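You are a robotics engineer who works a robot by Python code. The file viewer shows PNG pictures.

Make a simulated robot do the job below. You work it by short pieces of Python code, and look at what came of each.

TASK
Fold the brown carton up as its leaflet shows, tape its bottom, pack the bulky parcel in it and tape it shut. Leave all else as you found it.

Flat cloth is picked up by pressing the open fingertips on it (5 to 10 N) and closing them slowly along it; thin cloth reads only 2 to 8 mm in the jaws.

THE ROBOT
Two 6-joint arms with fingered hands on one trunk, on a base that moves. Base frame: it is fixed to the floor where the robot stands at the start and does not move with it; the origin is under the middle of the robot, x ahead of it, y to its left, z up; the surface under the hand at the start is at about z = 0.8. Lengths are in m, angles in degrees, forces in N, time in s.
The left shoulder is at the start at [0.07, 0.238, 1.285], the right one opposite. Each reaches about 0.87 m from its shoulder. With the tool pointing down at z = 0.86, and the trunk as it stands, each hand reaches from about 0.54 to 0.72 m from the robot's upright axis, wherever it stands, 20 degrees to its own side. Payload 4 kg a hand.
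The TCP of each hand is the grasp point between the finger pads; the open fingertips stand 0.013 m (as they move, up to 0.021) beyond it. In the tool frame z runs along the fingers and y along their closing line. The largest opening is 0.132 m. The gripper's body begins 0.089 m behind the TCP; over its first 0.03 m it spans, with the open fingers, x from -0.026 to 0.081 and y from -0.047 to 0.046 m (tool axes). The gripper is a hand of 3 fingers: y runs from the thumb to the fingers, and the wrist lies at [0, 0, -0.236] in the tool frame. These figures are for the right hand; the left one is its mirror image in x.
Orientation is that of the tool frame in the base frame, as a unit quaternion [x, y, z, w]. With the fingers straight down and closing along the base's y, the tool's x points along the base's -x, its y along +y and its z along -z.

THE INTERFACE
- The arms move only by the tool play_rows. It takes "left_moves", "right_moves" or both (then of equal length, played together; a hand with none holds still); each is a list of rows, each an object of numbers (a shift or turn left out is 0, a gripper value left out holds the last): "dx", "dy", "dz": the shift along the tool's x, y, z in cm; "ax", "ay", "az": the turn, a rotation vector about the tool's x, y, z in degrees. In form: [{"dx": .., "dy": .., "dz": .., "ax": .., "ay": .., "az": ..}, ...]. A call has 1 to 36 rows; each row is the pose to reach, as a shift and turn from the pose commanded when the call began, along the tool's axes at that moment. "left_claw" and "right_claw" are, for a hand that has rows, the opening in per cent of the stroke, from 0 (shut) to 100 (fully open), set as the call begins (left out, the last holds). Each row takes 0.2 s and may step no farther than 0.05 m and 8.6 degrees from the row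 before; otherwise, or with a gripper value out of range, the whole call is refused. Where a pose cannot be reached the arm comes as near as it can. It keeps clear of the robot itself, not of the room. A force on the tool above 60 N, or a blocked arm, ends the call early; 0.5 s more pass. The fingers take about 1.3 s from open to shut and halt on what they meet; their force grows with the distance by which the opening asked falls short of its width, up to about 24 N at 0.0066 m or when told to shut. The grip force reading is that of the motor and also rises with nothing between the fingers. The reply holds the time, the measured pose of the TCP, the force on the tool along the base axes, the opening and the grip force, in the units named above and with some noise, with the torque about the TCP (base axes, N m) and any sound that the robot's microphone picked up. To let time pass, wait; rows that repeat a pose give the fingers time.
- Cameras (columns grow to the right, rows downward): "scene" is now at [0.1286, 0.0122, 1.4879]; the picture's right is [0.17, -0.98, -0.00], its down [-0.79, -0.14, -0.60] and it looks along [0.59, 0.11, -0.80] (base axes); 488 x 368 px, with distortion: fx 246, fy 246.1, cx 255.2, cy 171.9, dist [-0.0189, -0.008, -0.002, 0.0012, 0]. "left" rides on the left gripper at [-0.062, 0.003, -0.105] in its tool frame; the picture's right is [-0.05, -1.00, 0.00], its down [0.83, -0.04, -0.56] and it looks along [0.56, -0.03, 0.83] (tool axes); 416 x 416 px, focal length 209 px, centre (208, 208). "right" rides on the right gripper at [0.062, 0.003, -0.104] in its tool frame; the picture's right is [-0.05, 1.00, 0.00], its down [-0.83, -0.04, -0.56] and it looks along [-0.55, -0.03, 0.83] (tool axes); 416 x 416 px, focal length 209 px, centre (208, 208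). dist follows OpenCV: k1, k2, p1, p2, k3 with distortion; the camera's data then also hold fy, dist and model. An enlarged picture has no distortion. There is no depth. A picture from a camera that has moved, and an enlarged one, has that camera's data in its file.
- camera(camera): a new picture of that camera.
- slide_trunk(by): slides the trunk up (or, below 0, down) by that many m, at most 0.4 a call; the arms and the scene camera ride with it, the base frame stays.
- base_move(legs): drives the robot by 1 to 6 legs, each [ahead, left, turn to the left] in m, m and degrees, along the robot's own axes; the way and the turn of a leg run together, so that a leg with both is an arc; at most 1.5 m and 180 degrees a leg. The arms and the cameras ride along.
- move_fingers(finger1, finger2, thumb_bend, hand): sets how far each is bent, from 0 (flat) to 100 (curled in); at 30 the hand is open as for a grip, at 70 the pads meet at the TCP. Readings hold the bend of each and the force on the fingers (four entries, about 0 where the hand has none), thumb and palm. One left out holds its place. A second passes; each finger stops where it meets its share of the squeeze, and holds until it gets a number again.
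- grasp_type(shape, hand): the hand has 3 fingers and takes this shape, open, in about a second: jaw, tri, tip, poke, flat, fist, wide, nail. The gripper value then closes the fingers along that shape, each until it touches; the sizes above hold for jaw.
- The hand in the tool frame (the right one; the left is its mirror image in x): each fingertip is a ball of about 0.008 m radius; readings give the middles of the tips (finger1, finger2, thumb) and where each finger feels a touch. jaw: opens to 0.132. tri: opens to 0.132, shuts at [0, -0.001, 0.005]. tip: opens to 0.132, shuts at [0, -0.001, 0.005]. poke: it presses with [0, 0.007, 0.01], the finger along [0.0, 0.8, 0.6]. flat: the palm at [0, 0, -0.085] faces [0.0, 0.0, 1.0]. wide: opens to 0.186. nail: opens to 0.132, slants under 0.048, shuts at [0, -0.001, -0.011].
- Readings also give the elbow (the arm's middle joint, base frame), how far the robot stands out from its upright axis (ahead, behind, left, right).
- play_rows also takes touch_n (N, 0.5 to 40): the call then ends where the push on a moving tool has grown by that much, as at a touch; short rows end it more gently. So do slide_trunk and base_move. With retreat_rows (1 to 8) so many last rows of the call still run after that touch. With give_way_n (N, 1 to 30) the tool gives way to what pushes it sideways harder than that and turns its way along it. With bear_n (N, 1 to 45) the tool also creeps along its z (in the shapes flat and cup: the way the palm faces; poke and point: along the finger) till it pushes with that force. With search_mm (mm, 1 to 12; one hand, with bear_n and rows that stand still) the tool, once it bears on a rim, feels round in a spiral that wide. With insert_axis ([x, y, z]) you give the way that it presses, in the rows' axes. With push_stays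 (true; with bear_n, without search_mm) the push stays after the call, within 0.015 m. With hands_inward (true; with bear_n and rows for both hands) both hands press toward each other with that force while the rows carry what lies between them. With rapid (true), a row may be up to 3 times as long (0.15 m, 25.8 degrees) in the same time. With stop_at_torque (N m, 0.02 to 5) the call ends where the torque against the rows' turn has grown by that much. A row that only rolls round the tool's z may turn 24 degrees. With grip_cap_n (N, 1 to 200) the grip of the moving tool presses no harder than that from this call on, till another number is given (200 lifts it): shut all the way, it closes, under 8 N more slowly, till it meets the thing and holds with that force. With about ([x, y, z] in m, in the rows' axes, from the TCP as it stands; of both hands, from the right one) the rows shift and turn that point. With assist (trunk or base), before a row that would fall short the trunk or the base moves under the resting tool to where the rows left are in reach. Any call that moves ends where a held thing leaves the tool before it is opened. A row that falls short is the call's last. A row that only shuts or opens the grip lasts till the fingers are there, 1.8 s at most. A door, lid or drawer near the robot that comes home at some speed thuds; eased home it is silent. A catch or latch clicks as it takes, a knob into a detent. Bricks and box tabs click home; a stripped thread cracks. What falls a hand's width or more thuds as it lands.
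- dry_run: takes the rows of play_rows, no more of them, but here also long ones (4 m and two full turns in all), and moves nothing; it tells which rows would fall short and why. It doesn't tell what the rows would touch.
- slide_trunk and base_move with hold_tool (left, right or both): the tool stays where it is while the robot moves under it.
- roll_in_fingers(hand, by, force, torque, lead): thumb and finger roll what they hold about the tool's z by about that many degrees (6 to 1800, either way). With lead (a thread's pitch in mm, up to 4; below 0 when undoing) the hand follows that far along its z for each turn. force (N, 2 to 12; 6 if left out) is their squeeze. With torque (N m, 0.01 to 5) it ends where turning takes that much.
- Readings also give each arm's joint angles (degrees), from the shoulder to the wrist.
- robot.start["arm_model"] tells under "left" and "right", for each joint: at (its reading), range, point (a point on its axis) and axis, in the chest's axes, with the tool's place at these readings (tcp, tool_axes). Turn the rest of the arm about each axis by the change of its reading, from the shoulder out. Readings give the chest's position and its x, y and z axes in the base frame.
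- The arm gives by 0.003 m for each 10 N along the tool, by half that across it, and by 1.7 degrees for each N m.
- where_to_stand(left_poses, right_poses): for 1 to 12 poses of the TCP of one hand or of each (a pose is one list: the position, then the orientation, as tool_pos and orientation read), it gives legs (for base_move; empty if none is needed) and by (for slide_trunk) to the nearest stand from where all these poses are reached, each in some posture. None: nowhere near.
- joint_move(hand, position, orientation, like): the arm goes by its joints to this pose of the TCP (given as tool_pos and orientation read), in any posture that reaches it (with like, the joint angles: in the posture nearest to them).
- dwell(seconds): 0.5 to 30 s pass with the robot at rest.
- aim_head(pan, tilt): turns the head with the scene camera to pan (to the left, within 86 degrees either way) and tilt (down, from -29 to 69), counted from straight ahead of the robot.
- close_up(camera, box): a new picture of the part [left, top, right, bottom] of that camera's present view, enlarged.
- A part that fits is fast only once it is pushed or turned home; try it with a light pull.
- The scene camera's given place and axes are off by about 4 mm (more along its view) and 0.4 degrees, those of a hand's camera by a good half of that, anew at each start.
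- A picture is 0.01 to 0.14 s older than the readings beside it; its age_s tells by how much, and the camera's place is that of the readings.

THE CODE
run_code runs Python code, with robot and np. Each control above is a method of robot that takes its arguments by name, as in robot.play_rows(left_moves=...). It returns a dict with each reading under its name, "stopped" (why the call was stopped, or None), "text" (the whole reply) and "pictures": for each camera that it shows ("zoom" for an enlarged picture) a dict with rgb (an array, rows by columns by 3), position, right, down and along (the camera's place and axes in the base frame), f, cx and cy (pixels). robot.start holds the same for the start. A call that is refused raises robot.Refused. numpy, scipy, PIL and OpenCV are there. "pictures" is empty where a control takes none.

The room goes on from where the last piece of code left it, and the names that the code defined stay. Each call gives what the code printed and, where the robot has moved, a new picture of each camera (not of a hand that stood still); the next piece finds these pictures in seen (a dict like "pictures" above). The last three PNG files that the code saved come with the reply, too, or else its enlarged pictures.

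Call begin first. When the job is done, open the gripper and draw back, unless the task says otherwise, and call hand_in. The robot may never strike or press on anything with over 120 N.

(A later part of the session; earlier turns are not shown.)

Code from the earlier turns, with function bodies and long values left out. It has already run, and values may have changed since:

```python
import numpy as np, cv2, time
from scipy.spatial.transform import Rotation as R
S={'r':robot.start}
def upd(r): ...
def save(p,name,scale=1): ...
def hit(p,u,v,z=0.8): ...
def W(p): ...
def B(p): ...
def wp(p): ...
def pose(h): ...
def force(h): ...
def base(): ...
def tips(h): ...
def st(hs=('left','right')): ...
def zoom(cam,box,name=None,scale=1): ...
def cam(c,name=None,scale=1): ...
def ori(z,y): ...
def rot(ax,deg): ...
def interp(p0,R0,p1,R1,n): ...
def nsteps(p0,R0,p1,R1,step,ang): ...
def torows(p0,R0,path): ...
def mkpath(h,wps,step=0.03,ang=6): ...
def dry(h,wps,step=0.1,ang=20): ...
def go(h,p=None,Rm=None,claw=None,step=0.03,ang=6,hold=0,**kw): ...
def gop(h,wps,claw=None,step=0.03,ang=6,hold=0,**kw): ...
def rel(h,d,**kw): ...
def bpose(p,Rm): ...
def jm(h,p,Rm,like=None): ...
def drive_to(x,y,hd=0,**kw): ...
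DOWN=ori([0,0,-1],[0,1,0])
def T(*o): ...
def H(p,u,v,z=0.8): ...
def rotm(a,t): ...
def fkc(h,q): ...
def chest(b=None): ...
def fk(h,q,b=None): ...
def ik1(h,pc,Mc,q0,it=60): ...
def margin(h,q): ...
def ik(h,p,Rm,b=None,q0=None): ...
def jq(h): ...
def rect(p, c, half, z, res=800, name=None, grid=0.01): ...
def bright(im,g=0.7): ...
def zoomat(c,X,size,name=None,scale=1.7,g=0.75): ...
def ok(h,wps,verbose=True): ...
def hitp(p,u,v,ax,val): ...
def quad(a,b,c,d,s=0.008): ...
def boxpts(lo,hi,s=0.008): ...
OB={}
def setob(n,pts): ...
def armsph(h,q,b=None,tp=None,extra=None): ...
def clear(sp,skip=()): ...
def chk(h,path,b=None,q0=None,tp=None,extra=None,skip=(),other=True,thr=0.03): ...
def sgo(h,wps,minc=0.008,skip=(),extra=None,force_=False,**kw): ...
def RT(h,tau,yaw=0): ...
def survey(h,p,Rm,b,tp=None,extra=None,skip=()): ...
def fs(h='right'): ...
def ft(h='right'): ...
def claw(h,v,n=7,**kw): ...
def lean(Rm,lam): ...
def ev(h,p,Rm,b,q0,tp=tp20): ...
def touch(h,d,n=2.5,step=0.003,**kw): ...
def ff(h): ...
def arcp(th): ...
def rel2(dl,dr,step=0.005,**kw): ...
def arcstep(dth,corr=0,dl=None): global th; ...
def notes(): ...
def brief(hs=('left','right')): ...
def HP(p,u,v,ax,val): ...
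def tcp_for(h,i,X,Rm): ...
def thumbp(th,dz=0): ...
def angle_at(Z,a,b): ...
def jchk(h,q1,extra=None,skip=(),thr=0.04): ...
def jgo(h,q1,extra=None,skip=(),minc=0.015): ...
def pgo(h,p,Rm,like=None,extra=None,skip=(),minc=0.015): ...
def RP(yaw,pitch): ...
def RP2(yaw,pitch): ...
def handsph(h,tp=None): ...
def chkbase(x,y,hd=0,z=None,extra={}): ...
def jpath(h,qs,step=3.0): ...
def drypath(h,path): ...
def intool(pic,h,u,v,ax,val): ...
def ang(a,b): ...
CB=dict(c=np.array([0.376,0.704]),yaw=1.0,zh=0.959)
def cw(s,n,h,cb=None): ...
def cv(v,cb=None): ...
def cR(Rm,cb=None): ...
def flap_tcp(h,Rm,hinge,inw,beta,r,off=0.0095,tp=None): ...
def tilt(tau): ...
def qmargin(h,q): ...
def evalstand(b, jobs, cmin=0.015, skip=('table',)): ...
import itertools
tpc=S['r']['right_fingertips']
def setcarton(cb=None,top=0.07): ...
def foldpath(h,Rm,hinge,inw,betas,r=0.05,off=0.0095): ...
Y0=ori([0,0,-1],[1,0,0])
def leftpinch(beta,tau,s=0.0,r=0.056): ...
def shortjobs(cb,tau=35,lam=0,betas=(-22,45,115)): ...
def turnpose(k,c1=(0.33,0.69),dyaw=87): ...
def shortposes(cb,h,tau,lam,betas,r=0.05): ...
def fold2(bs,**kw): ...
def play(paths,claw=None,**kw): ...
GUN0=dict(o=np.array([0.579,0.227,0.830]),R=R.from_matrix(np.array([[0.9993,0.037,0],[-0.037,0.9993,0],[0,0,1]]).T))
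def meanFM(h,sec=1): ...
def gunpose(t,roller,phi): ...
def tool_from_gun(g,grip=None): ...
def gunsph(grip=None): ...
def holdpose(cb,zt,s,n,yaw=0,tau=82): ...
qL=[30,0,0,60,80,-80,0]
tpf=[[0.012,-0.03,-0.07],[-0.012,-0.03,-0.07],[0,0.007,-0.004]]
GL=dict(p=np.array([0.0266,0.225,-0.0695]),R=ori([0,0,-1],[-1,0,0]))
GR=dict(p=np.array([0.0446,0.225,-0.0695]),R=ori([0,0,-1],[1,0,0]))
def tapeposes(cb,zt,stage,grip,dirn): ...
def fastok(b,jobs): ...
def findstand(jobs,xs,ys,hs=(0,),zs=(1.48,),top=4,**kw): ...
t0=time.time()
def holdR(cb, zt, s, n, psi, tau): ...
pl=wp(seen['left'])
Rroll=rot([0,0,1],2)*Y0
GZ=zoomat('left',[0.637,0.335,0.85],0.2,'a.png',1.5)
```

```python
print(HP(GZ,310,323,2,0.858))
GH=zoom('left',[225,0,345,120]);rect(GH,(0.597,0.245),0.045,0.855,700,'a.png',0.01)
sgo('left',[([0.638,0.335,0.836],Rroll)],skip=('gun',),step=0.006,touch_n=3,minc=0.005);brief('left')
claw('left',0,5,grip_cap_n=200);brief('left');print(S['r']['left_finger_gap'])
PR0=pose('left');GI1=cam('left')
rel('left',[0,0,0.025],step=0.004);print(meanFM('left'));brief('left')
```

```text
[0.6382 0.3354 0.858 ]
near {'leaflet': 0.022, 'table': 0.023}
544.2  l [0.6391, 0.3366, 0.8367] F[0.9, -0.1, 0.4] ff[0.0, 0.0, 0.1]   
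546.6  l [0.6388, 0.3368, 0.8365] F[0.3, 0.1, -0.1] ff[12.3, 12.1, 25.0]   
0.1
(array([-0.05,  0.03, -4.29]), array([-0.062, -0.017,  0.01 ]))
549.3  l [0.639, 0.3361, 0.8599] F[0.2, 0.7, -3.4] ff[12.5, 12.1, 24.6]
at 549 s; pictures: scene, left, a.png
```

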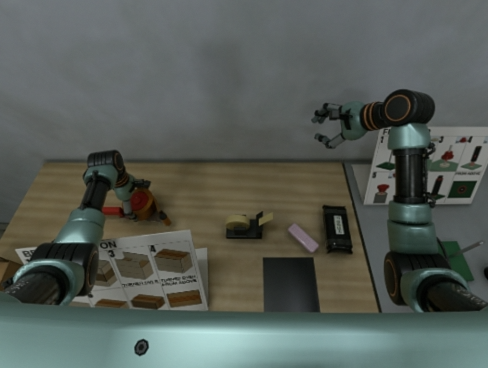

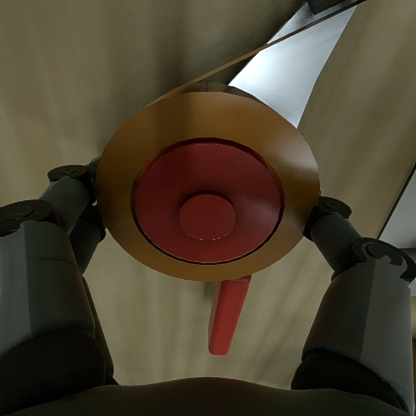

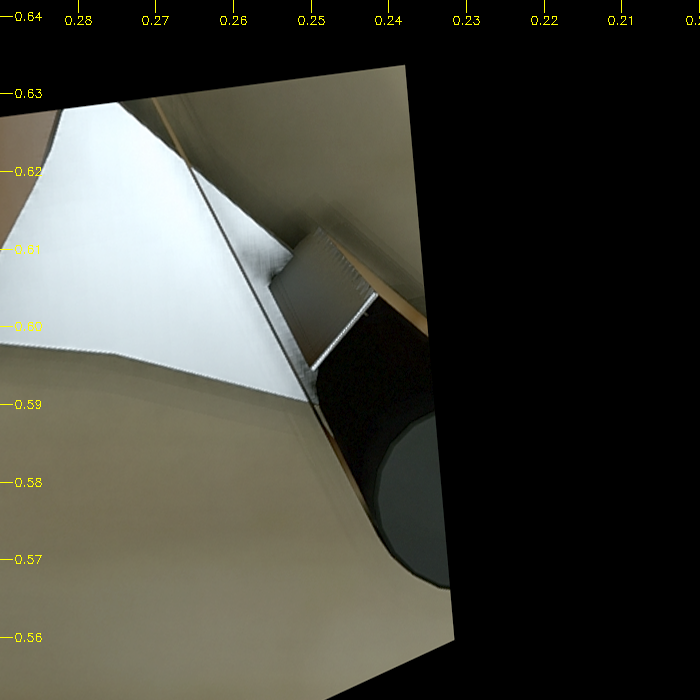

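```python
del OB['gun']
def gunpts_world(g):
    L=gunsph(dict(p=np.zeros(3),R=R.identity()));return np.c_[g[0]+g[1].apply(L[:,:3]),L[:,3]]
GUN1=(np.array([0.5805,0.2285,0.830]),GUN0['R'])
GROLL=dict(p=GUN1[1].inv().apply(PR0[0]-GUN1[0]),R=GUN1[1].inv()*PR0[1]);GS=gunsph(GROLL);print(GROLL['p'])
upd(robot.slide_trunk(by=1.49-S['r']['chest position'][2]))
sgo('left',[([0.68,0.30,1.0],None),([0.72,0.2,1.13],None)],extra=GS,step=0.02)
print(chkbase(-0.32,-0.076,0,extra={'left':GS}))
drive_to(-0.32,-0.076,0);print(chkbase(-0.32,-0.42,0,extra={'left':GS}))
drive_to(-0.32,-0.42,0);st()
```

```text
[0.06224706 0.10610737 0.0065    ]
{'left:leaflet': 0.037}
{}
t 560.5 stopped None base [-0.322, -0.426, -0.4] chest z 1.4881
  left [0.283, -0.1443, 1.1287] x [-0.03, 1.0, -0.0] y [1.0, 0.03, 0.0] z [0.0, -0.0, -1.0] F [-0.3, 0.3, -3.1] M [-0.07, -0.02, 0.0] gap 0.0993 gf 24.0 ff [12.5, 11.9, 0.0, 0.0, 24.3, 0.0] J [40.6, 5.7, 0.0, 73.8, 4.8, -114.3, 0.3]
  right [0.2855, -0.5974, 1.2092] x [-0.29, 0.87, 0.41] y [0.82, 0.0, 0.57] z [0.5, 0.5, -0.71] F [0.5, -0.0, 0.2] M [-0.0, -0.01, -0.05] gap 0.0274 gf 0.1 ff [0.0, 0.0, 0.0, 0.1, 0.1, 0.0] J [22.9, 11.4, 0.0, 105.1, 41.3, -90.8, 3.7]
at 560 s; pictures: scene, right, left
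```

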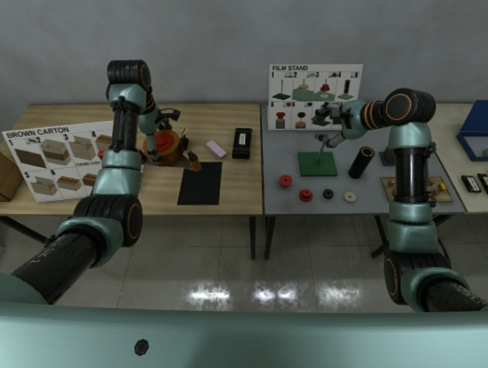

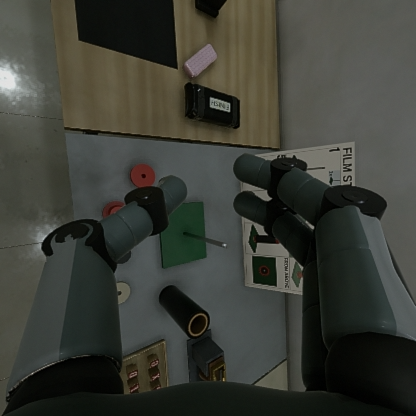

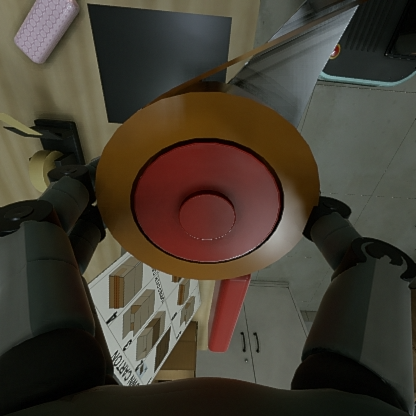

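```python
drive_to(-0.30,-0.58,0)
Rpl=rot([0,0,1],88)*Rroll
sgo('left',[([0.275,-0.36,1.0],rot([0,0,1],88)*Rroll)],extra=GS,step=0.02,ang=4)
print(chkbase(*base(),1.37,extra={'left':GS}))
upd(robot.slide_trunk(by=-0.12))
go('left',[0.275,-0.36,0.848],Rpl,step=0.008)
touch('left',[0,0,-0.02],n=3.5,step=0.002);print(meanFM('left'));brief('left')
```

```text
{'left:table': 0.047}
(array([ 0.22, -0.01, -2.52]), array([ 0.06 ,  0.061, -0.03 ]))
574.1  l [0.2743, -0.3599, 0.8359] F[0.3, 0.2, -2.2] ff[12.1, 12.1, 24.0]
at 574 s; pictures: scene, right, left
```

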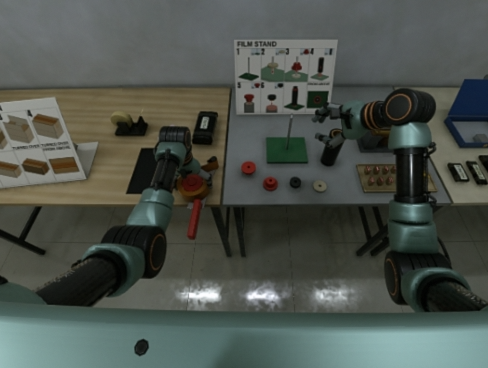

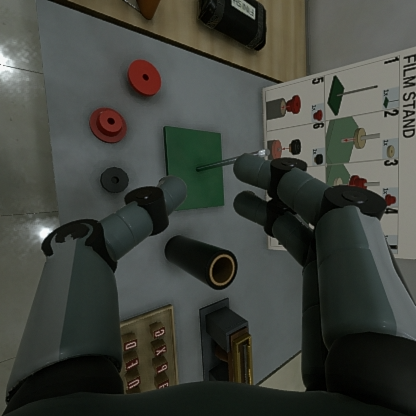

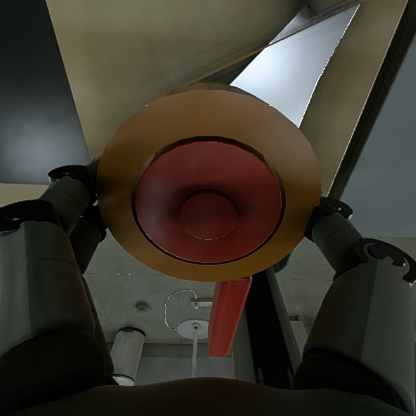

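```python
rel('left',[0,0,-0.001]);print(meanFM('left'))
claw('left',100,5);PR1=pose('left');rel('left',[0,0,0.07],step=0.015)
pl=cam('left');save(bright(pl['rgb']),'a.png',1.5)
g=(PR1[0]-(PR1[1]*GROLL['R'].inv()).apply(GROLL['p']),PR1[1]*GROLL['R'].inv());print(g[0],g[1].as_matrix().round(3))
upd(robot.slide_trunk(by=0.12))
sgo('left',[([0.31,-0.26,1.2],lean(tilt(-30)*Y0,35))],claw=3)
Z=zoomat('scene',[0.22,-0.36,0.83],0.5,'b.png');
```

```text
(array([ 0.47,  0.15, -2.49]), array([ 0.062,  0.017, -0.03 ]))
[ 0.3794821  -0.42275007  0.83005212] [[ 0.003 -1.     0.003]
 [ 1.     0.003  0.001]
 [-0.001  0.003  1.   ]]
at 586 s; pictures: scene, right, left, a.png, b.png
```

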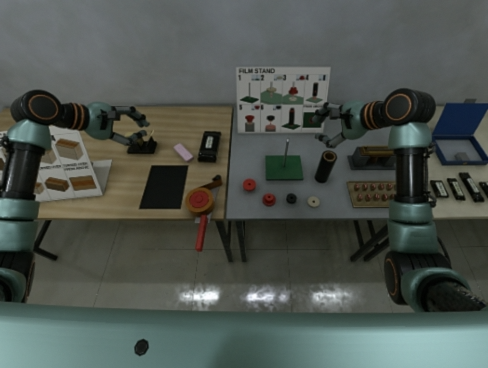

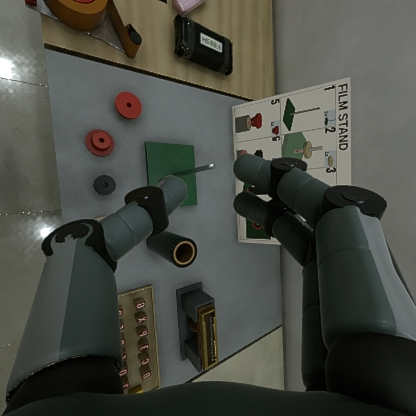

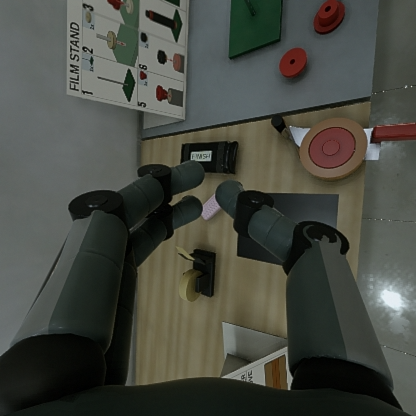

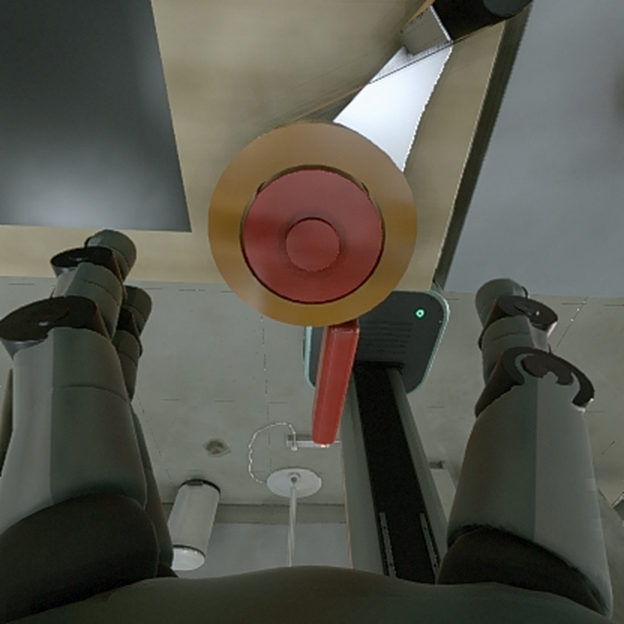

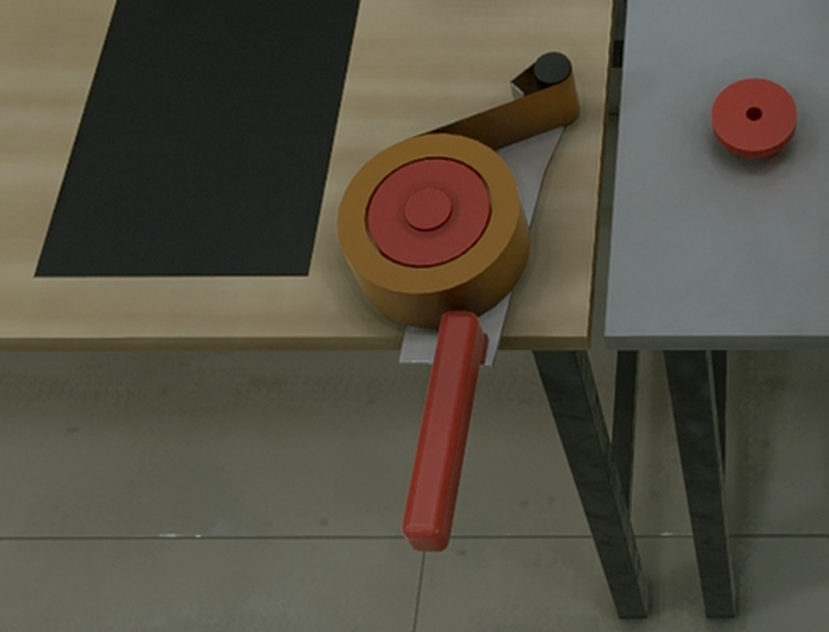

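```python
import inspect, types, time
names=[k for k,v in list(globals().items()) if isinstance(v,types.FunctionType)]
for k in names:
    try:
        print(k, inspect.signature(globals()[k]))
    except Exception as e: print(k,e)
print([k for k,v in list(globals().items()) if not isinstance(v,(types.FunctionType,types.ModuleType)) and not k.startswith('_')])
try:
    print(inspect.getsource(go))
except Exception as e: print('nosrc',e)
st()
```

```text
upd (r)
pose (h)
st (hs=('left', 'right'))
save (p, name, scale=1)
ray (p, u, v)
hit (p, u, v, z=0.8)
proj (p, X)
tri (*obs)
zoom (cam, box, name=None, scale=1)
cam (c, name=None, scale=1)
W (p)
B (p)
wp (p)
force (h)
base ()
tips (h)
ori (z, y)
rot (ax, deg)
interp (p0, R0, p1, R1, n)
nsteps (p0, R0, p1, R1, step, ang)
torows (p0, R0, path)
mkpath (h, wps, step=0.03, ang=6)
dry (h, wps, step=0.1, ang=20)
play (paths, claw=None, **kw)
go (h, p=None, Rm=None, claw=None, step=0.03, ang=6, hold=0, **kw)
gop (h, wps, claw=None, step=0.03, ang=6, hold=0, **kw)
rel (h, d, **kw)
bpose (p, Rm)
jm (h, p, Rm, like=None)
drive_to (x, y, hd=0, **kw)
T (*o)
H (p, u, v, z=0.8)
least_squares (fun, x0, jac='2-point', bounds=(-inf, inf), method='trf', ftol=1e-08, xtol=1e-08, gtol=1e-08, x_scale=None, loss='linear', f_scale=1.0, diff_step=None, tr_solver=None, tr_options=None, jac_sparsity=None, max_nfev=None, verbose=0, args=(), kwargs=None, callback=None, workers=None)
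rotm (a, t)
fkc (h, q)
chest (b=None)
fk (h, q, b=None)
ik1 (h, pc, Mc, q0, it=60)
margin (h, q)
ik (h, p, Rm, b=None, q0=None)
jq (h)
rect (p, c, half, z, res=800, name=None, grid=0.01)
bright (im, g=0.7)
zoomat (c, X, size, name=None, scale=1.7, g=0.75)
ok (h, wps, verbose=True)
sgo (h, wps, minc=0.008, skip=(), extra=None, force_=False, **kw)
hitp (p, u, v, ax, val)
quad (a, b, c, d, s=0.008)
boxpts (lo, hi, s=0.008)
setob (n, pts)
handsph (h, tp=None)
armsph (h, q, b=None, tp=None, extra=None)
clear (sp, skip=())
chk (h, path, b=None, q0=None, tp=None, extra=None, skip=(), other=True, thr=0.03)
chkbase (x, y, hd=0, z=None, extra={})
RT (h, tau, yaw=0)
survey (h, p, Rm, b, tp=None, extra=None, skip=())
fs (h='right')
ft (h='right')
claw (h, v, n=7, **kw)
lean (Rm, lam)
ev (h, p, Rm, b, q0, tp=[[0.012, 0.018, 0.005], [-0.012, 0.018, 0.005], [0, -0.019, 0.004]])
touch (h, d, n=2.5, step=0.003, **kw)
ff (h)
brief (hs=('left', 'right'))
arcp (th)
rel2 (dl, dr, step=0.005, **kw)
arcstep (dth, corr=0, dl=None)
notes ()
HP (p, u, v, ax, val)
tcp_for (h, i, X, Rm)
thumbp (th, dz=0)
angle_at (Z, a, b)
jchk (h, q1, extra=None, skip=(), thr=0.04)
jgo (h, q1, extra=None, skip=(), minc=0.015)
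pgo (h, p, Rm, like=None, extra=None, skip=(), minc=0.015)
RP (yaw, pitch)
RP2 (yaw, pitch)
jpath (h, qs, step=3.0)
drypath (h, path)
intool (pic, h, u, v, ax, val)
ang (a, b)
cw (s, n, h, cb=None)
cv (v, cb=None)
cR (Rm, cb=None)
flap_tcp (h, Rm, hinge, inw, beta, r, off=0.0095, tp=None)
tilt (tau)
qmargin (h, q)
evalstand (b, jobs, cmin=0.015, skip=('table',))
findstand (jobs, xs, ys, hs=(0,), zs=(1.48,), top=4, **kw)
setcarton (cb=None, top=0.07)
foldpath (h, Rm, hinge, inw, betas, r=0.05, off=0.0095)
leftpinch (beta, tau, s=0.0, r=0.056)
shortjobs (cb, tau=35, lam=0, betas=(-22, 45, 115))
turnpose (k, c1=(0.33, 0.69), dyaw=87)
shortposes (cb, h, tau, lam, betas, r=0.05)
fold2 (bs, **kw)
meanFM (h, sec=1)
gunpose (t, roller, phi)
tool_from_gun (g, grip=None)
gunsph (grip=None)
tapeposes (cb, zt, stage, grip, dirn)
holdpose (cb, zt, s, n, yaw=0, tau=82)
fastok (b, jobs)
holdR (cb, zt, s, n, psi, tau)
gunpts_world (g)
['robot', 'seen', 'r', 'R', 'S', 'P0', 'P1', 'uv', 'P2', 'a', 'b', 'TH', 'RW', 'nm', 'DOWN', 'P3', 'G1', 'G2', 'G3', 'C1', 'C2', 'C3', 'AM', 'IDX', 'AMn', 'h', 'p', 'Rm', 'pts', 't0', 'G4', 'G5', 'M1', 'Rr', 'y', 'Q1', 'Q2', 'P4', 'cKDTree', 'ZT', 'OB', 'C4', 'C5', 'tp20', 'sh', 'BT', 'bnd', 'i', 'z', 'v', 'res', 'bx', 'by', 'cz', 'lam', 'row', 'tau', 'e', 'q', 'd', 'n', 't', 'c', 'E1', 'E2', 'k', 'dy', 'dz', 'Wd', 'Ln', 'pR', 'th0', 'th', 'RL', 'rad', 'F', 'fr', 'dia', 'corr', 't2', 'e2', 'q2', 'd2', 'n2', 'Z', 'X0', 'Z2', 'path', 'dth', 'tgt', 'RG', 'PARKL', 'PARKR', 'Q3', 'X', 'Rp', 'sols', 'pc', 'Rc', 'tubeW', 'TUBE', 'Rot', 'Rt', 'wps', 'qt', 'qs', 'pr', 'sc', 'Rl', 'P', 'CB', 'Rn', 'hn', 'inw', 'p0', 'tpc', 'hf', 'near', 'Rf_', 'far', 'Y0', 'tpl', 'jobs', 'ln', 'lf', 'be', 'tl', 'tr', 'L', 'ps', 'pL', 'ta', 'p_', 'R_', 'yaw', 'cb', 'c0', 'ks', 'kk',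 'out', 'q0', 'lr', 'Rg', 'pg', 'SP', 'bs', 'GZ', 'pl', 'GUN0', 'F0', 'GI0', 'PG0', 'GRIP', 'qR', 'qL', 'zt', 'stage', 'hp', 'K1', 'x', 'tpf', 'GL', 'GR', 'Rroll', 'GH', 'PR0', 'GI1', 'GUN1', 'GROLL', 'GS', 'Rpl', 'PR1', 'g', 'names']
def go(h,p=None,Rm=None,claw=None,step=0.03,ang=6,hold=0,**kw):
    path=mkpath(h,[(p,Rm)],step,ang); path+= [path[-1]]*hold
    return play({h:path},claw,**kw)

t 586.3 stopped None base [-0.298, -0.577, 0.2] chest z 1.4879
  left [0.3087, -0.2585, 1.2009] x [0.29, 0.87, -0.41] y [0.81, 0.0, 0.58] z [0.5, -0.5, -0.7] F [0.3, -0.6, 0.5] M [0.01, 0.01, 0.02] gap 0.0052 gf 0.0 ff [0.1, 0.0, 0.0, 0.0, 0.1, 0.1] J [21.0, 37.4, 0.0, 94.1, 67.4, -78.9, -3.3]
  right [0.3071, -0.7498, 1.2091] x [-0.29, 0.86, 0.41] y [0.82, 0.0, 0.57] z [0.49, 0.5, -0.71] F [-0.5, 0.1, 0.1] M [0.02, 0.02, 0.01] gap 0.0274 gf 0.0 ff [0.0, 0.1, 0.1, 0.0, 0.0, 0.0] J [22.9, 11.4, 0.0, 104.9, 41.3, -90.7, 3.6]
at 586 s; pictures: none, as the robot has not moved
```

```python
print(S['r'].keys())
Z=zoomat('scene',(0.24,-0.39,0.83),0.42,'z.png')
cam('scene','s.png',2)
```

```text
dict_keys(['stopped', 'text', 't', 'left_tool_pos', 'left_orientation', 'left_contact_force', 'left_moment', 'left_finger_gap', 'left_grasp_force', 'left_shape', 'left_bend', 'left_finger forces', 'left_fingertips', 'left_joint angles', 'left_elbow', 'right_tool_pos', 'right_orientation', 'right_contact_force', 'right_moment', 'right_finger_gap', 'right_grasp_force', 'right_shape', 'right_bend', 'right_finger forces', 'right_fingertips', 'right_joint angles', 'right_elbow', "left joints allow a turn about the tool's z of", 'trunk travel left (down, up)', 'robot x, y, heading', 'stands out', 'chest position', 'chest axes', 'head pan, tilt', 'pictures'])
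at 586 s; pictures: z.png, s.png
```

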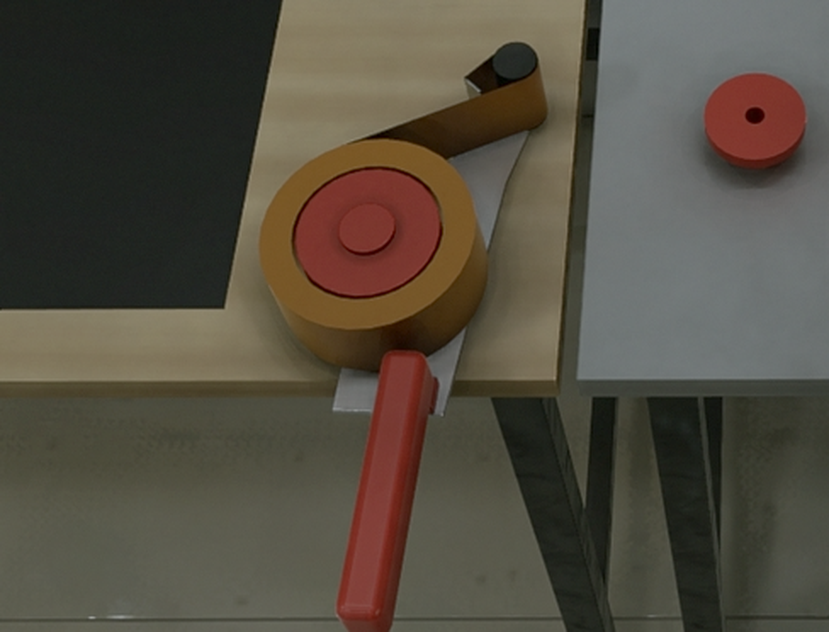

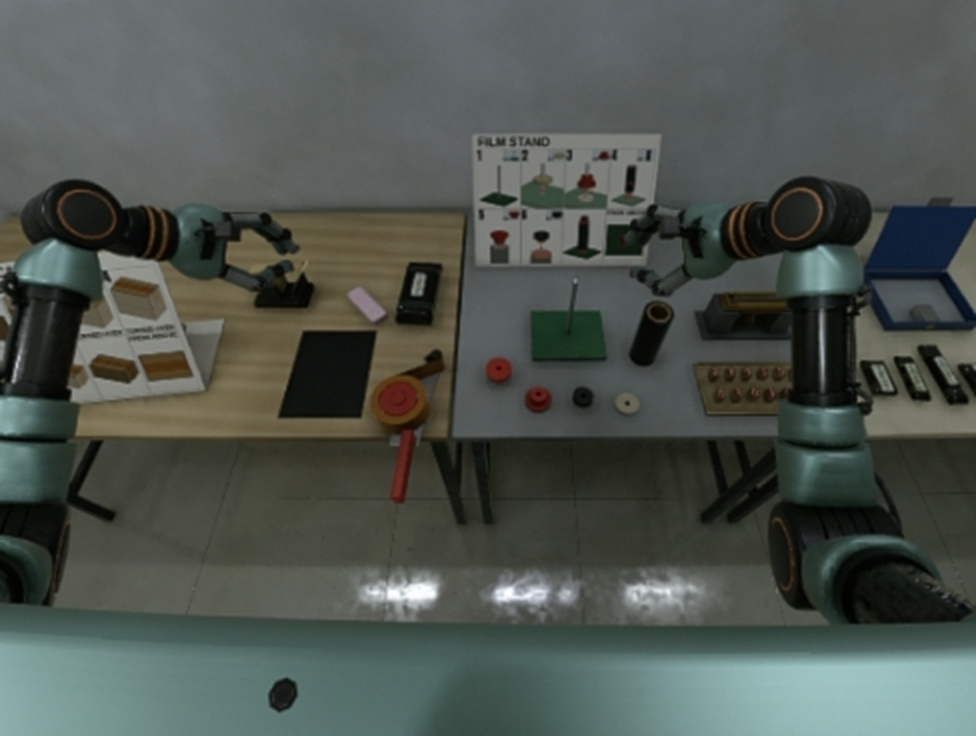

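```python
print(HP(Z,405,354,2,0.845),HP(Z,361,617,2,0.845),HP(Z,367,228,2,0.86),HP(Z,514,60,2,0.856))
gnow=(np.array([0.3795,-0.4228,0.830]),R.from_matrix(np.array([[0,1,0],[-1,0,0],[0,0,1.]]).T))
pg,Rg=tool_from_gun(gnow,GR);print(pg,Rg.as_matrix().round(2))
tpo=[[0.012,0.074,0.005],[-0.012,0.074,0.005],[0,-0.075,0.004]]
for b in [(-0.3,-0.58,0,1.48),(-0.3,-0.4,0,1.35),(-0.3,-0.3,0,1.3),(-0.3,-0.2,0,1.3),(-0.25,-0.2,0,1.3),(-0.3,-0.15,0,1.25)]:
    print(b,survey('right',pg,Rg,b,tp=tpo))
    print('   up',survey('right',pg+[0,0,0.2],Rg,b,tp=tpo))
print(S['r']['trunk travel left (down, up)'],S['r']['stands out'])
```

```text
[ 0.2142 -0.387   0.845 ] [ 0.0872 -0.3827  0.845 ] [ 0.2749 -0.3635  0.86  ] [ 0.3775 -0.4269  0.856 ]
[ 0.1545 -0.3782  0.7605] [[-1.  0.  0.]
 [ 0.  1.  0.]
 [ 0.  0. -1.]]
(-0.3, -0.58, 0, 1.48) []
   up []
(-0.3, -0.4, 0, 1.35) []
   up []
(-0.3, -0.3, 0, 1.3) []
   up []
(-0.3, -0.2, 0, 1.3) [([8, -9, 0, 89, -9, -96, -90], {})]
   up []
(-0.25, -0.2, 0, 1.3) [([-2, -11, 0, 99, -11, -97, -92], {})]
   up []
(-0.3, -0.15, 0, 1.25) [([8, -2, 0, 97, -2, -106, -90], {})]
   up []
[-0.933, 0.007] [0.65, 0.265, 0.507, 0.356]
at 586 s; pictures: none, as the robot has not moved
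```

```python
pg=np.array([0.152,-0.385+0.009,0.7605])
jobs=[('right',[(pg+[0,0,0.12],DOWN),(pg,DOWN)],[10,0,0,80,0,-90,-90],tpo,None)]
out=findstand(jobs,np.arange(-0.45,-0.15,0.04),np.arange(-0.3,0.05,0.04),(0,),(1.3,1.35,1.4,1.45),top=6)
```

```text
33.2 [-0.17, 0.02, 0.0, 1.45] [[[-18, 33, 0, 101, 32, -82, -84], [-9, 21, 0, 74, 23, -66, -96]]]
30.1 [-0.21, 0.02, 0.0, 1.45] [[[-10, 29, 0, 95, 29, -85, -88], [-2, 20, 0, 66, 21, -67, -98]]]
29.3 [-0.17, 0.02, 0.0, 1.4] [[[-20, 41, 0, 110, 39, -86, -77], [-14, 25, 0, 87, 26, -73, -92]]]
29.1 [-0.17, -0.02, 0.0, 1.45] [[[-17, 26, 0, 104, 25, -86, -84], [-10, 16, 0, 77, 18, -68, -94]]]
28.3 [-0.25, 0.02, 0.0, 1.45] [[[-2, 26, 0, 88, 26, -87, -91], [7, 18, 0, 57, 20, -66, -101]]]
28.0 [-0.29, 0.02, 0.0, 1.45] [[[7, 23, 0, 79, 23, -87, -94], [16, 16, 0, 45, 18, -63, -103]]]
at 586 s; pictures: none, as the robot has not moved
```

```python
gp=gunpts_world(gnow)
# gun as obstacle (surface points approximated by sphere centres +/- r)
def gunob(g):
    sp=gunpts_world(g);D=np.array([[1,0,0],[-1,0,0],[0,1,0],[0,-1,0],[0,0,1],[0,0,-1.]])
    return (sp[:,None,:3]+sp[:,None,3:4]*D[None]).reshape(-1,3)
setob('gun',gunob(gnow))
print(chkbase(-0.28,0.0,0))
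drive_to(-0.28,0.0,0);print(base())
print(chkbase(-0.28,0.0,0,1.45))
upd(robot.slide_trunk(by=1.45-S['r']['chest position'][2]))
print(chk('right',mkpath('right',[(pg+[0,0,0.2],lean(DOWN,0))],0.02,8)))
print(survey('right',pg+[0,0,0.15],DOWN,None))
st()
```

```text
{}
[-0.27393425  0.00618676 -0.5       ]
{}
{'err': np.float64(0.0), 'marg': np.float64(11.7), 'q': [4.0, 27.0, 0.0, 97.0, 27.0, -100.0, -88.0], 'near': {}}
[([3, 23, 0, 89, 23, -92, -91], {}), ([3, 23, 0, 89, -157, 92, 89], {})]
t 590.6 stopped None base [-0.274, 0.006, -0.5] chest z 1.4531
  left [0.3336, 0.3195, 1.1643] x [0.3, 0.86, -0.41] y [0.82, -0.0, 0.58] z [0.5, -0.5, -0.71] F [-0.5, 0.4, 0.7] M [0.0, 0.0, 0.01] gap 0.0037 gf 0.0 ff [0.0, 0.1, 0.0, 0.0, 0.1, 0.0] J [20.7, 37.4, 0.0, 94.1, 67.4, -78.6, -3.5]
  right [0.3284, -0.1707, 1.1721] x [-0.28, 0.87, 0.41] y [0.82, -0.0, 0.57] z [0.5, 0.5, -0.71] F [-0.4, 0.4, -0.5] M [0.0, -0.02, 0.02] gap 0.0274 gf 0.0 ff [0.0, 0.1, 0.1, 0.0, 0.0, 0.0] J [22.6, 11.3, 0.0, 104.9, 41.2, -90.4, 3.4]
at 591 s; pictures: scene, right, left
```

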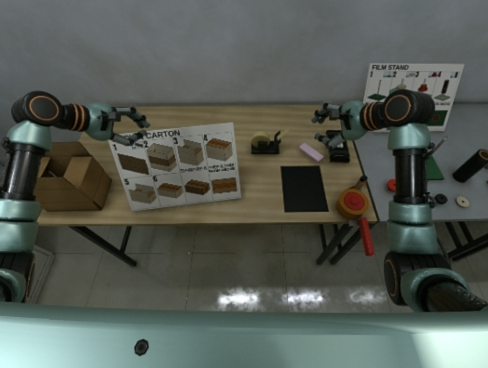

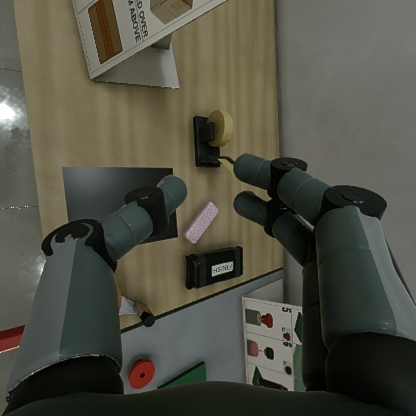

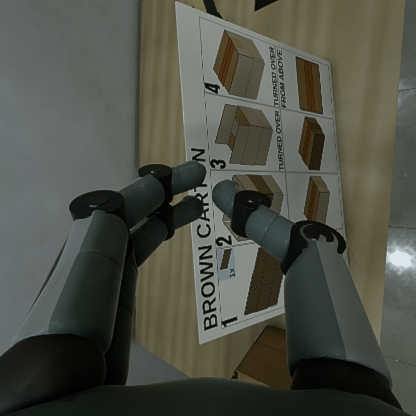

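```python
sgo('right',[(pg+[0,0,0.16],DOWN)],claw=100)
st(('right',))
GA=cam('right','r.png',2)
Z=zoomat('scene',(0.19,-0.385,0.85),0.36,'z.png')
```

```text
t 595.0 stopped None base [-0.274, 0.006, -0.5] chest z 1.4531
  right [0.15, -0.3769, 0.9209] x [-1.0, 0.0, 0.0] y [0.0, 1.0, -0.0] z [-0.0, -0.0, -1.0] F [0.1, 0.6, -0.3] M [0.02, 0.01, 0.01] gap 0.1318 gf 0.0 ff [0.0, 0.0, 0.1, 0.1, 0.0, 0.0] J [2.8, 24.2, 0.0, 91.7, 24.1, -94.4, -89.8]
at 595 s; pictures: scene, right, r.png, z.png
```

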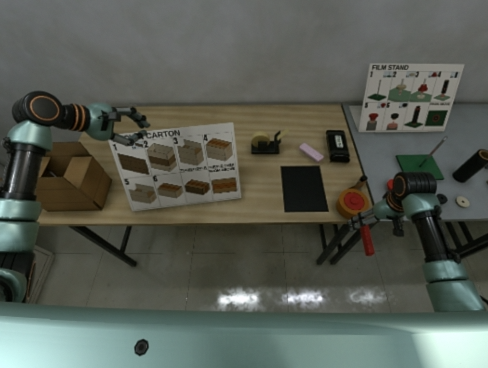

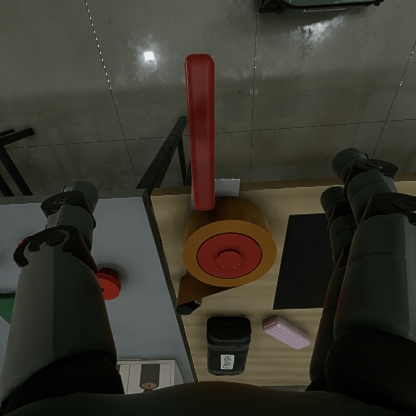

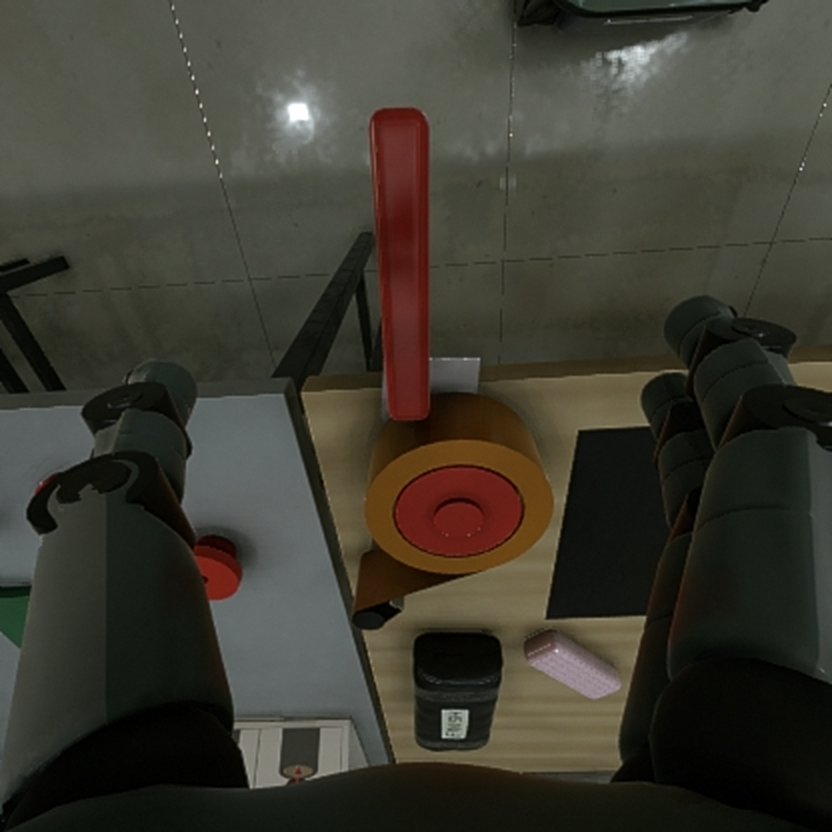

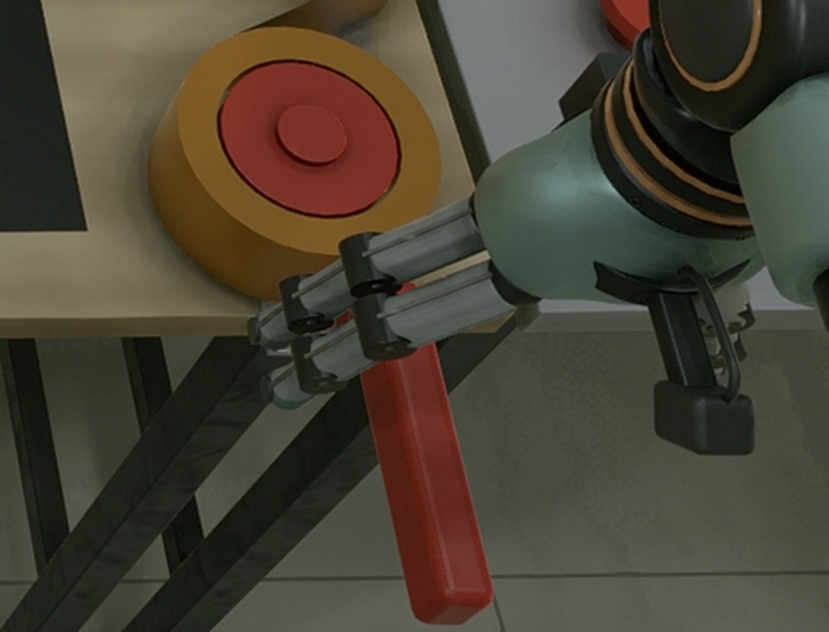

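```python
GA['scale']=2
a=HP(GA,400,108,2,0.845);b=HP(GA,408,420,2,0.845);print(a,b,ang(a,b),HP(GA,459,515,2,0.86),HP(GA,370,620,2,0.856),HP(GA,455,357,2,0.803))
yc=a[1]+(b[1]-a[1])*(0.153-a[0])/(b[0]-a[0]);yaw=ang(a,b)[0]
Rg=rot([0,0,1],yaw)*DOWN;pg=np.array([0.153,yc+0.009,0.7605]);print(pg,yaw)
go('right',pg+[0,0,0.02],Rg,step=0.02);brief('right')
touch('right',[0,0,-0.026],n=1.5,step=0.002);brief('right');print(ff('right'))
cam('right','r.png',2)
Z=zoomat('scene',(0.19,-0.385,0.83),0.36,'z.png')
```

```text
[ 0.08   -0.3788  0.845 ] [ 0.2119 -0.3844  0.845 ] (np.float64(-2.4), np.float64(0.132)) [ 0.2682 -0.3586  0.86  ] [ 0.3778 -0.4222  0.856 ] [ 0.1971 -0.3566  0.803 ]
[ 0.153      -0.37289932  0.7605    ] -2.4
597.0  r [0.1564, -0.3723, 0.7811] F[-1.0, -0.0, -0.5] ff[0.0, 0.1, 0.0]   
600.4  r [0.1558, -0.3715, 0.755] F[0.2, -0.4, 1.7] ff[0.0, 0.0, 0.0]  stopped in row 13 (right hand): the force on the tool changed by as mu 
[0.0, 0.0, 0.0, 0.1, 0.0, 1.4]
at 600 s; pictures: scene, right, r.png, z.png
```

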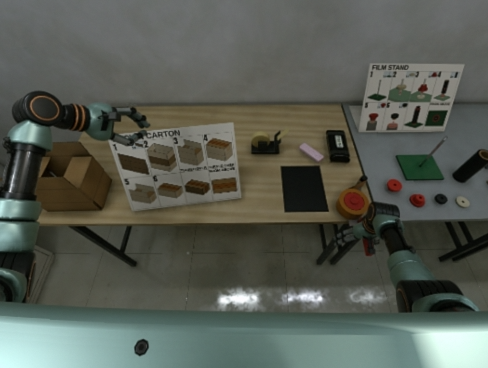

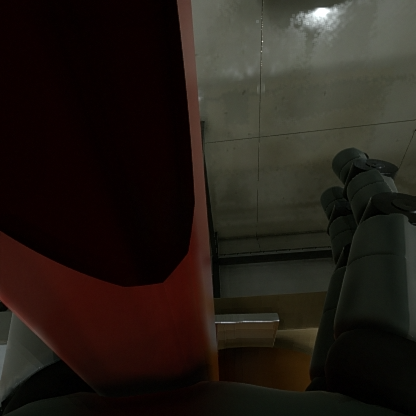

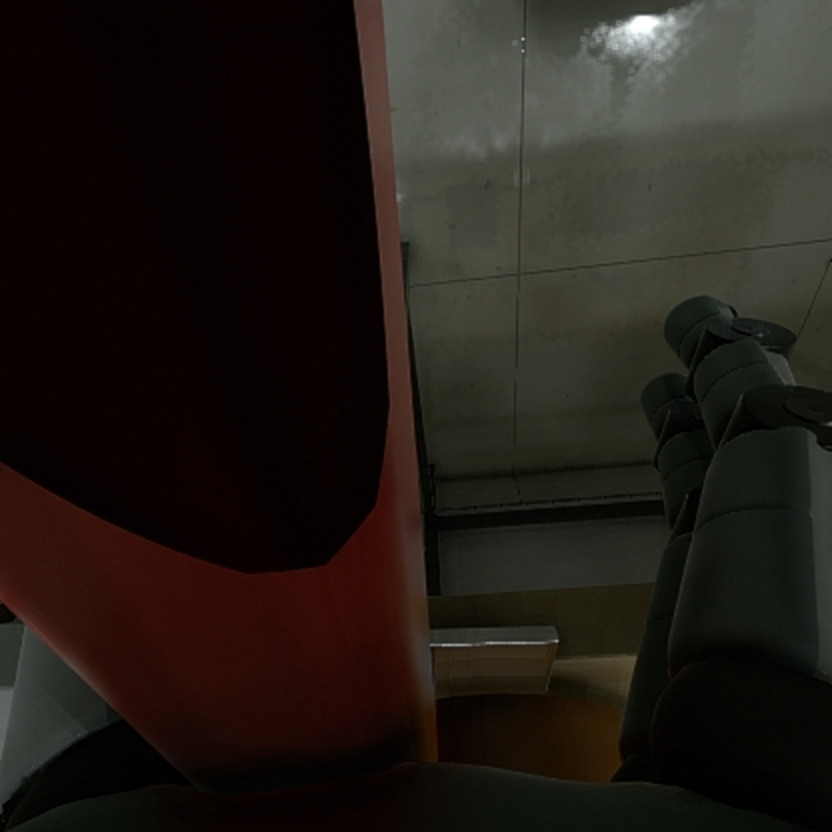

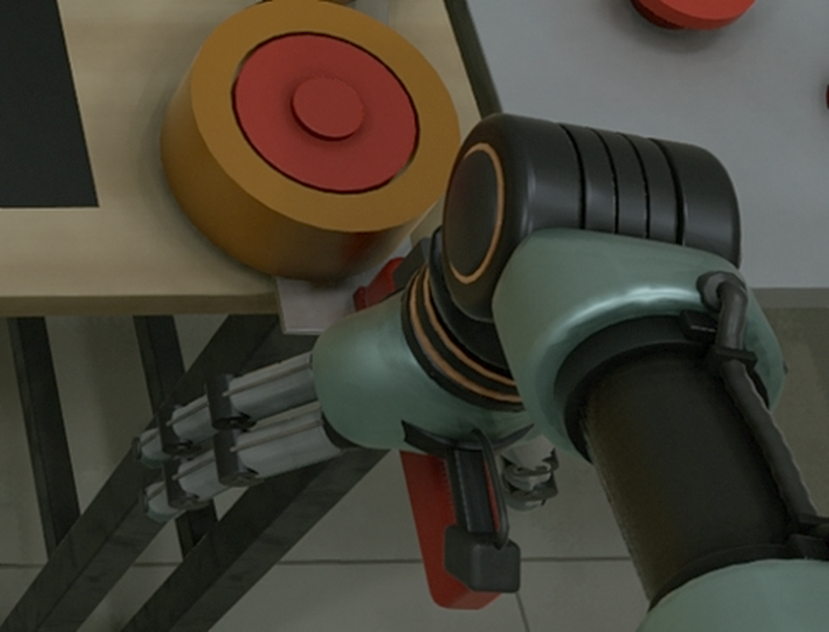

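```python
PGRIP=pose('right')
upd(robot.grasp_type(shape='fist',hand='right'))
print(S['r']['text'][:1500]);print(S['r']['right_fingertips'],S['r']['right_bend'],ff('right'))
upd(robot.dwell(seconds=1));print(S['r']['right_fingertips'],S['r']['right_bend'],ff('right'));st(('right',))
cam('right','r.png',2)
Z=zoomat('scene',(0.19,-0.385,0.83),0.36,'z.png')
```

```text
t: 602.0
left_tool_pos: [0.1785, 0.4271, 1.1634]
left_orientation: [0.571, 0.725, 0.108, 0.368]
left_contact_force: [-0.6, 0.1, 0.2]
left_moment: [-0.04, -0.02, -0.02]
left_finger_gap: 0.0037
left_grasp_force: 0.0
left_shape: jaw
left_bend: [69.0, 69.0, 69.0]
left_finger forces: [0.0, 0.0, 0.0, 0.1, 0.0, 0.0]
left_fingertips: [[-0.0123, 0.0105, 0.0053], [0.0127, 0.0103, 0.005], [0.0002, -0.0116, 0.0039]]
left_joint angles: [20.8, 37.2, 0.0, 93.8, 67.2, -78.7, -3.6]
left_elbow: [-0.2521, 0.3681, 1.2269]
right_tool_pos: [0.2918, -0.2787, 0.756]
right_orientation: [-0.185, 0.983, 0.0, -0.001]
right_contact_force: [-0.9, 1.0, -0.2]
right_moment: [0.06, 0.03, 0.04]
right_finger_gap: 0.0001
right_grasp_force: 0.1
right_shape: fist
right_bend: [100.0, 100.0, 89.0]
right_finger forces: [4.0, 5.9, 0.0, 0.0, 0.0, 12.0]
right_fingertips: [[0.0122, -0.0343, -0.0739], [-0.0128, -0.0345, -0.0737], [-0.0003, 0.0081, -0.0051]]
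right_touch: [[0.0118, 0.0012, -0.0582], [-0.0106, 0.0008, -0.0581], -]
right_joint angles: [13.4, 14.5, 0.0, 49.2, 15.9, -63.8, -98.9]
right_elbow: [0.0233, -0.3293, 1.1572]
trunk travel left (down, up): [-0.899, 0.041]
robot x, y, heading: [-0.2535, -0.104, 23.1]
stands out: [0.642, 0.262, 0.507, 0.421]
chest position: [-0.2536, -0.1028, 1.4531]
chest axes: [[0.9202, 0.3914, -0.0024], [-0.3914, 0.9202, -0.0003], [0.0021, 0.0013, 1.0]]
head pan, tilt: [0.1, 55.1]
[[0.0122, -0.0343, -0.0739], [-0.0128, -0.0345, -0.0737], [-0.0003, 0.0081, -0.0051]] [100.0, 100.0, 89.0] [4.0, 5.9, 0.0, 0.0, 0.0, 12.0]
[[0.0118, -0.0323, -0.0762], [-0.0118, -0.032, -0.0754], [0.0004, 0.0095, -0.0056]] [100.0, 100.0, 91.0] [3.2, 4.8, 0.0, 0.0, 0.0, 18.9]
t 603.0 stopped None base [-0.274, 0.006, -0.5] chest z 1.453
  right [0.1557, -0.3725, 0.756] x [-1.0, 0.04, 0.0] y [0.04, 1.0, 0.0] z [-0.0, 0.0, -1.0] F [1.2, 0.8, 0.5] M [0.08, 0.01, 0.05] gap 0.0001 gf 0.1 ff [3.2, 4.8, 0.0, 0.0, 0.0, 18.9] J [13.4, 14.5, 0.0, 49.1, 15.9, -63.9, -98.9]
at 603 s; pictures: scene, right, r.png, z.png
```

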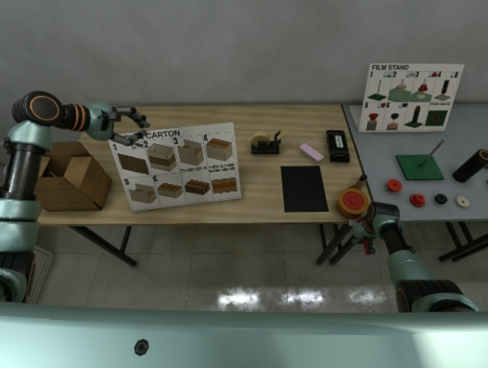

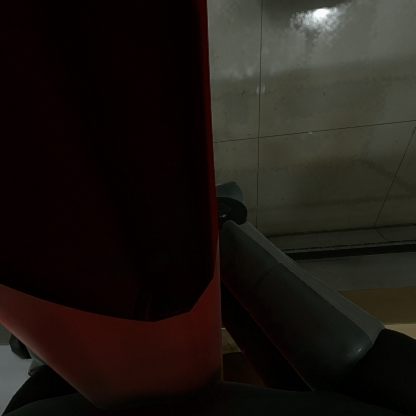

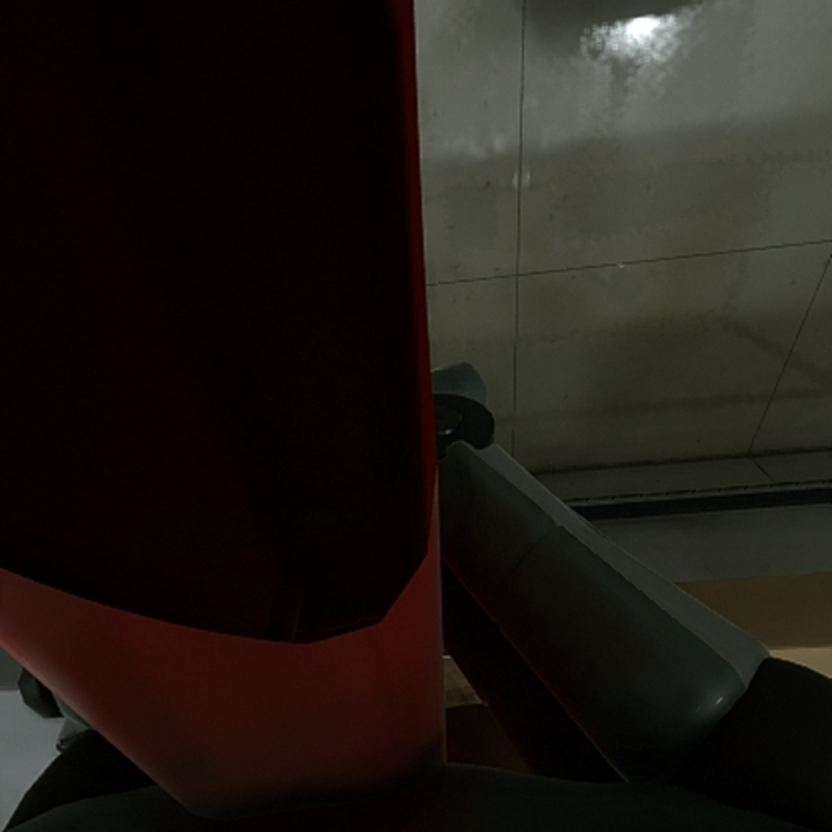

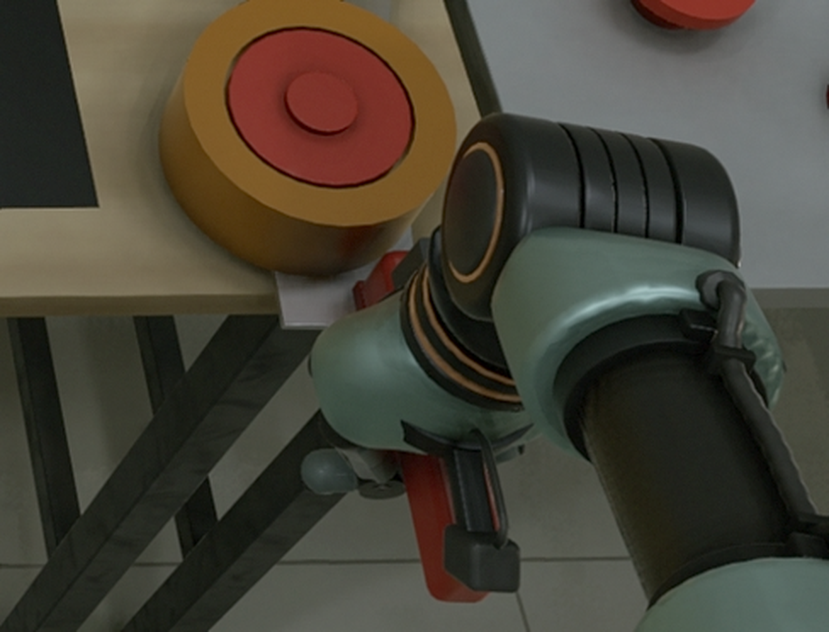

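```python
Z0=zoomat('scene',(0.27,-0.385,0.85),0.42,'z0.png')
for k in range(3):
    rel('right',[0,0,0.008],step=0.004);print(meanFM('right',0.5),ff('right'),S['r']['right_fingertips'],pose('right')[0].round(4))
Z=zoomat('scene',(0.27,-0.385,0.85),0.42,'z.png')
```

```text
(array([-0.09,  0.21, -3.47]), array([-0.032,  0.352,  0.02 ])) [1.7, 6.5, 0.0, 0.0, 0.1, 15.1] [[0.0118, -0.0323, -0.0762], [-0.0118, -0.032, -0.0754], [0.0004, 0.0095, -0.0056]] [ 0.156  -0.3705  0.7626]
(array([-0.51, -0.04, -4.05]), array([-0.067,  0.422, -0.04 ])) [1.0, 8.9, 0.0, 0.0, 0.1, 13.9] [[0.0118, -0.0323, -0.0762], [-0.0118, -0.032, -0.0754], [0.0004, 0.0095, -0.0056]] [ 0.1549 -0.3723  0.7714]
(array([-0.18, -0.14, -4.03]), array([-0.035,  0.419,  0.01 ])) [1.0, 9.0, 0.0, 0.0, 0.0, 13.8] [[0.0118, -0.0323, -0.0762], [-0.0118, -0.032, -0.0754], [0.0004, 0.0095, -0.0056]] [ 0.1562 -0.3713  0.7791]
at 607 s; pictures: scene, right, z0.png, z.png
```

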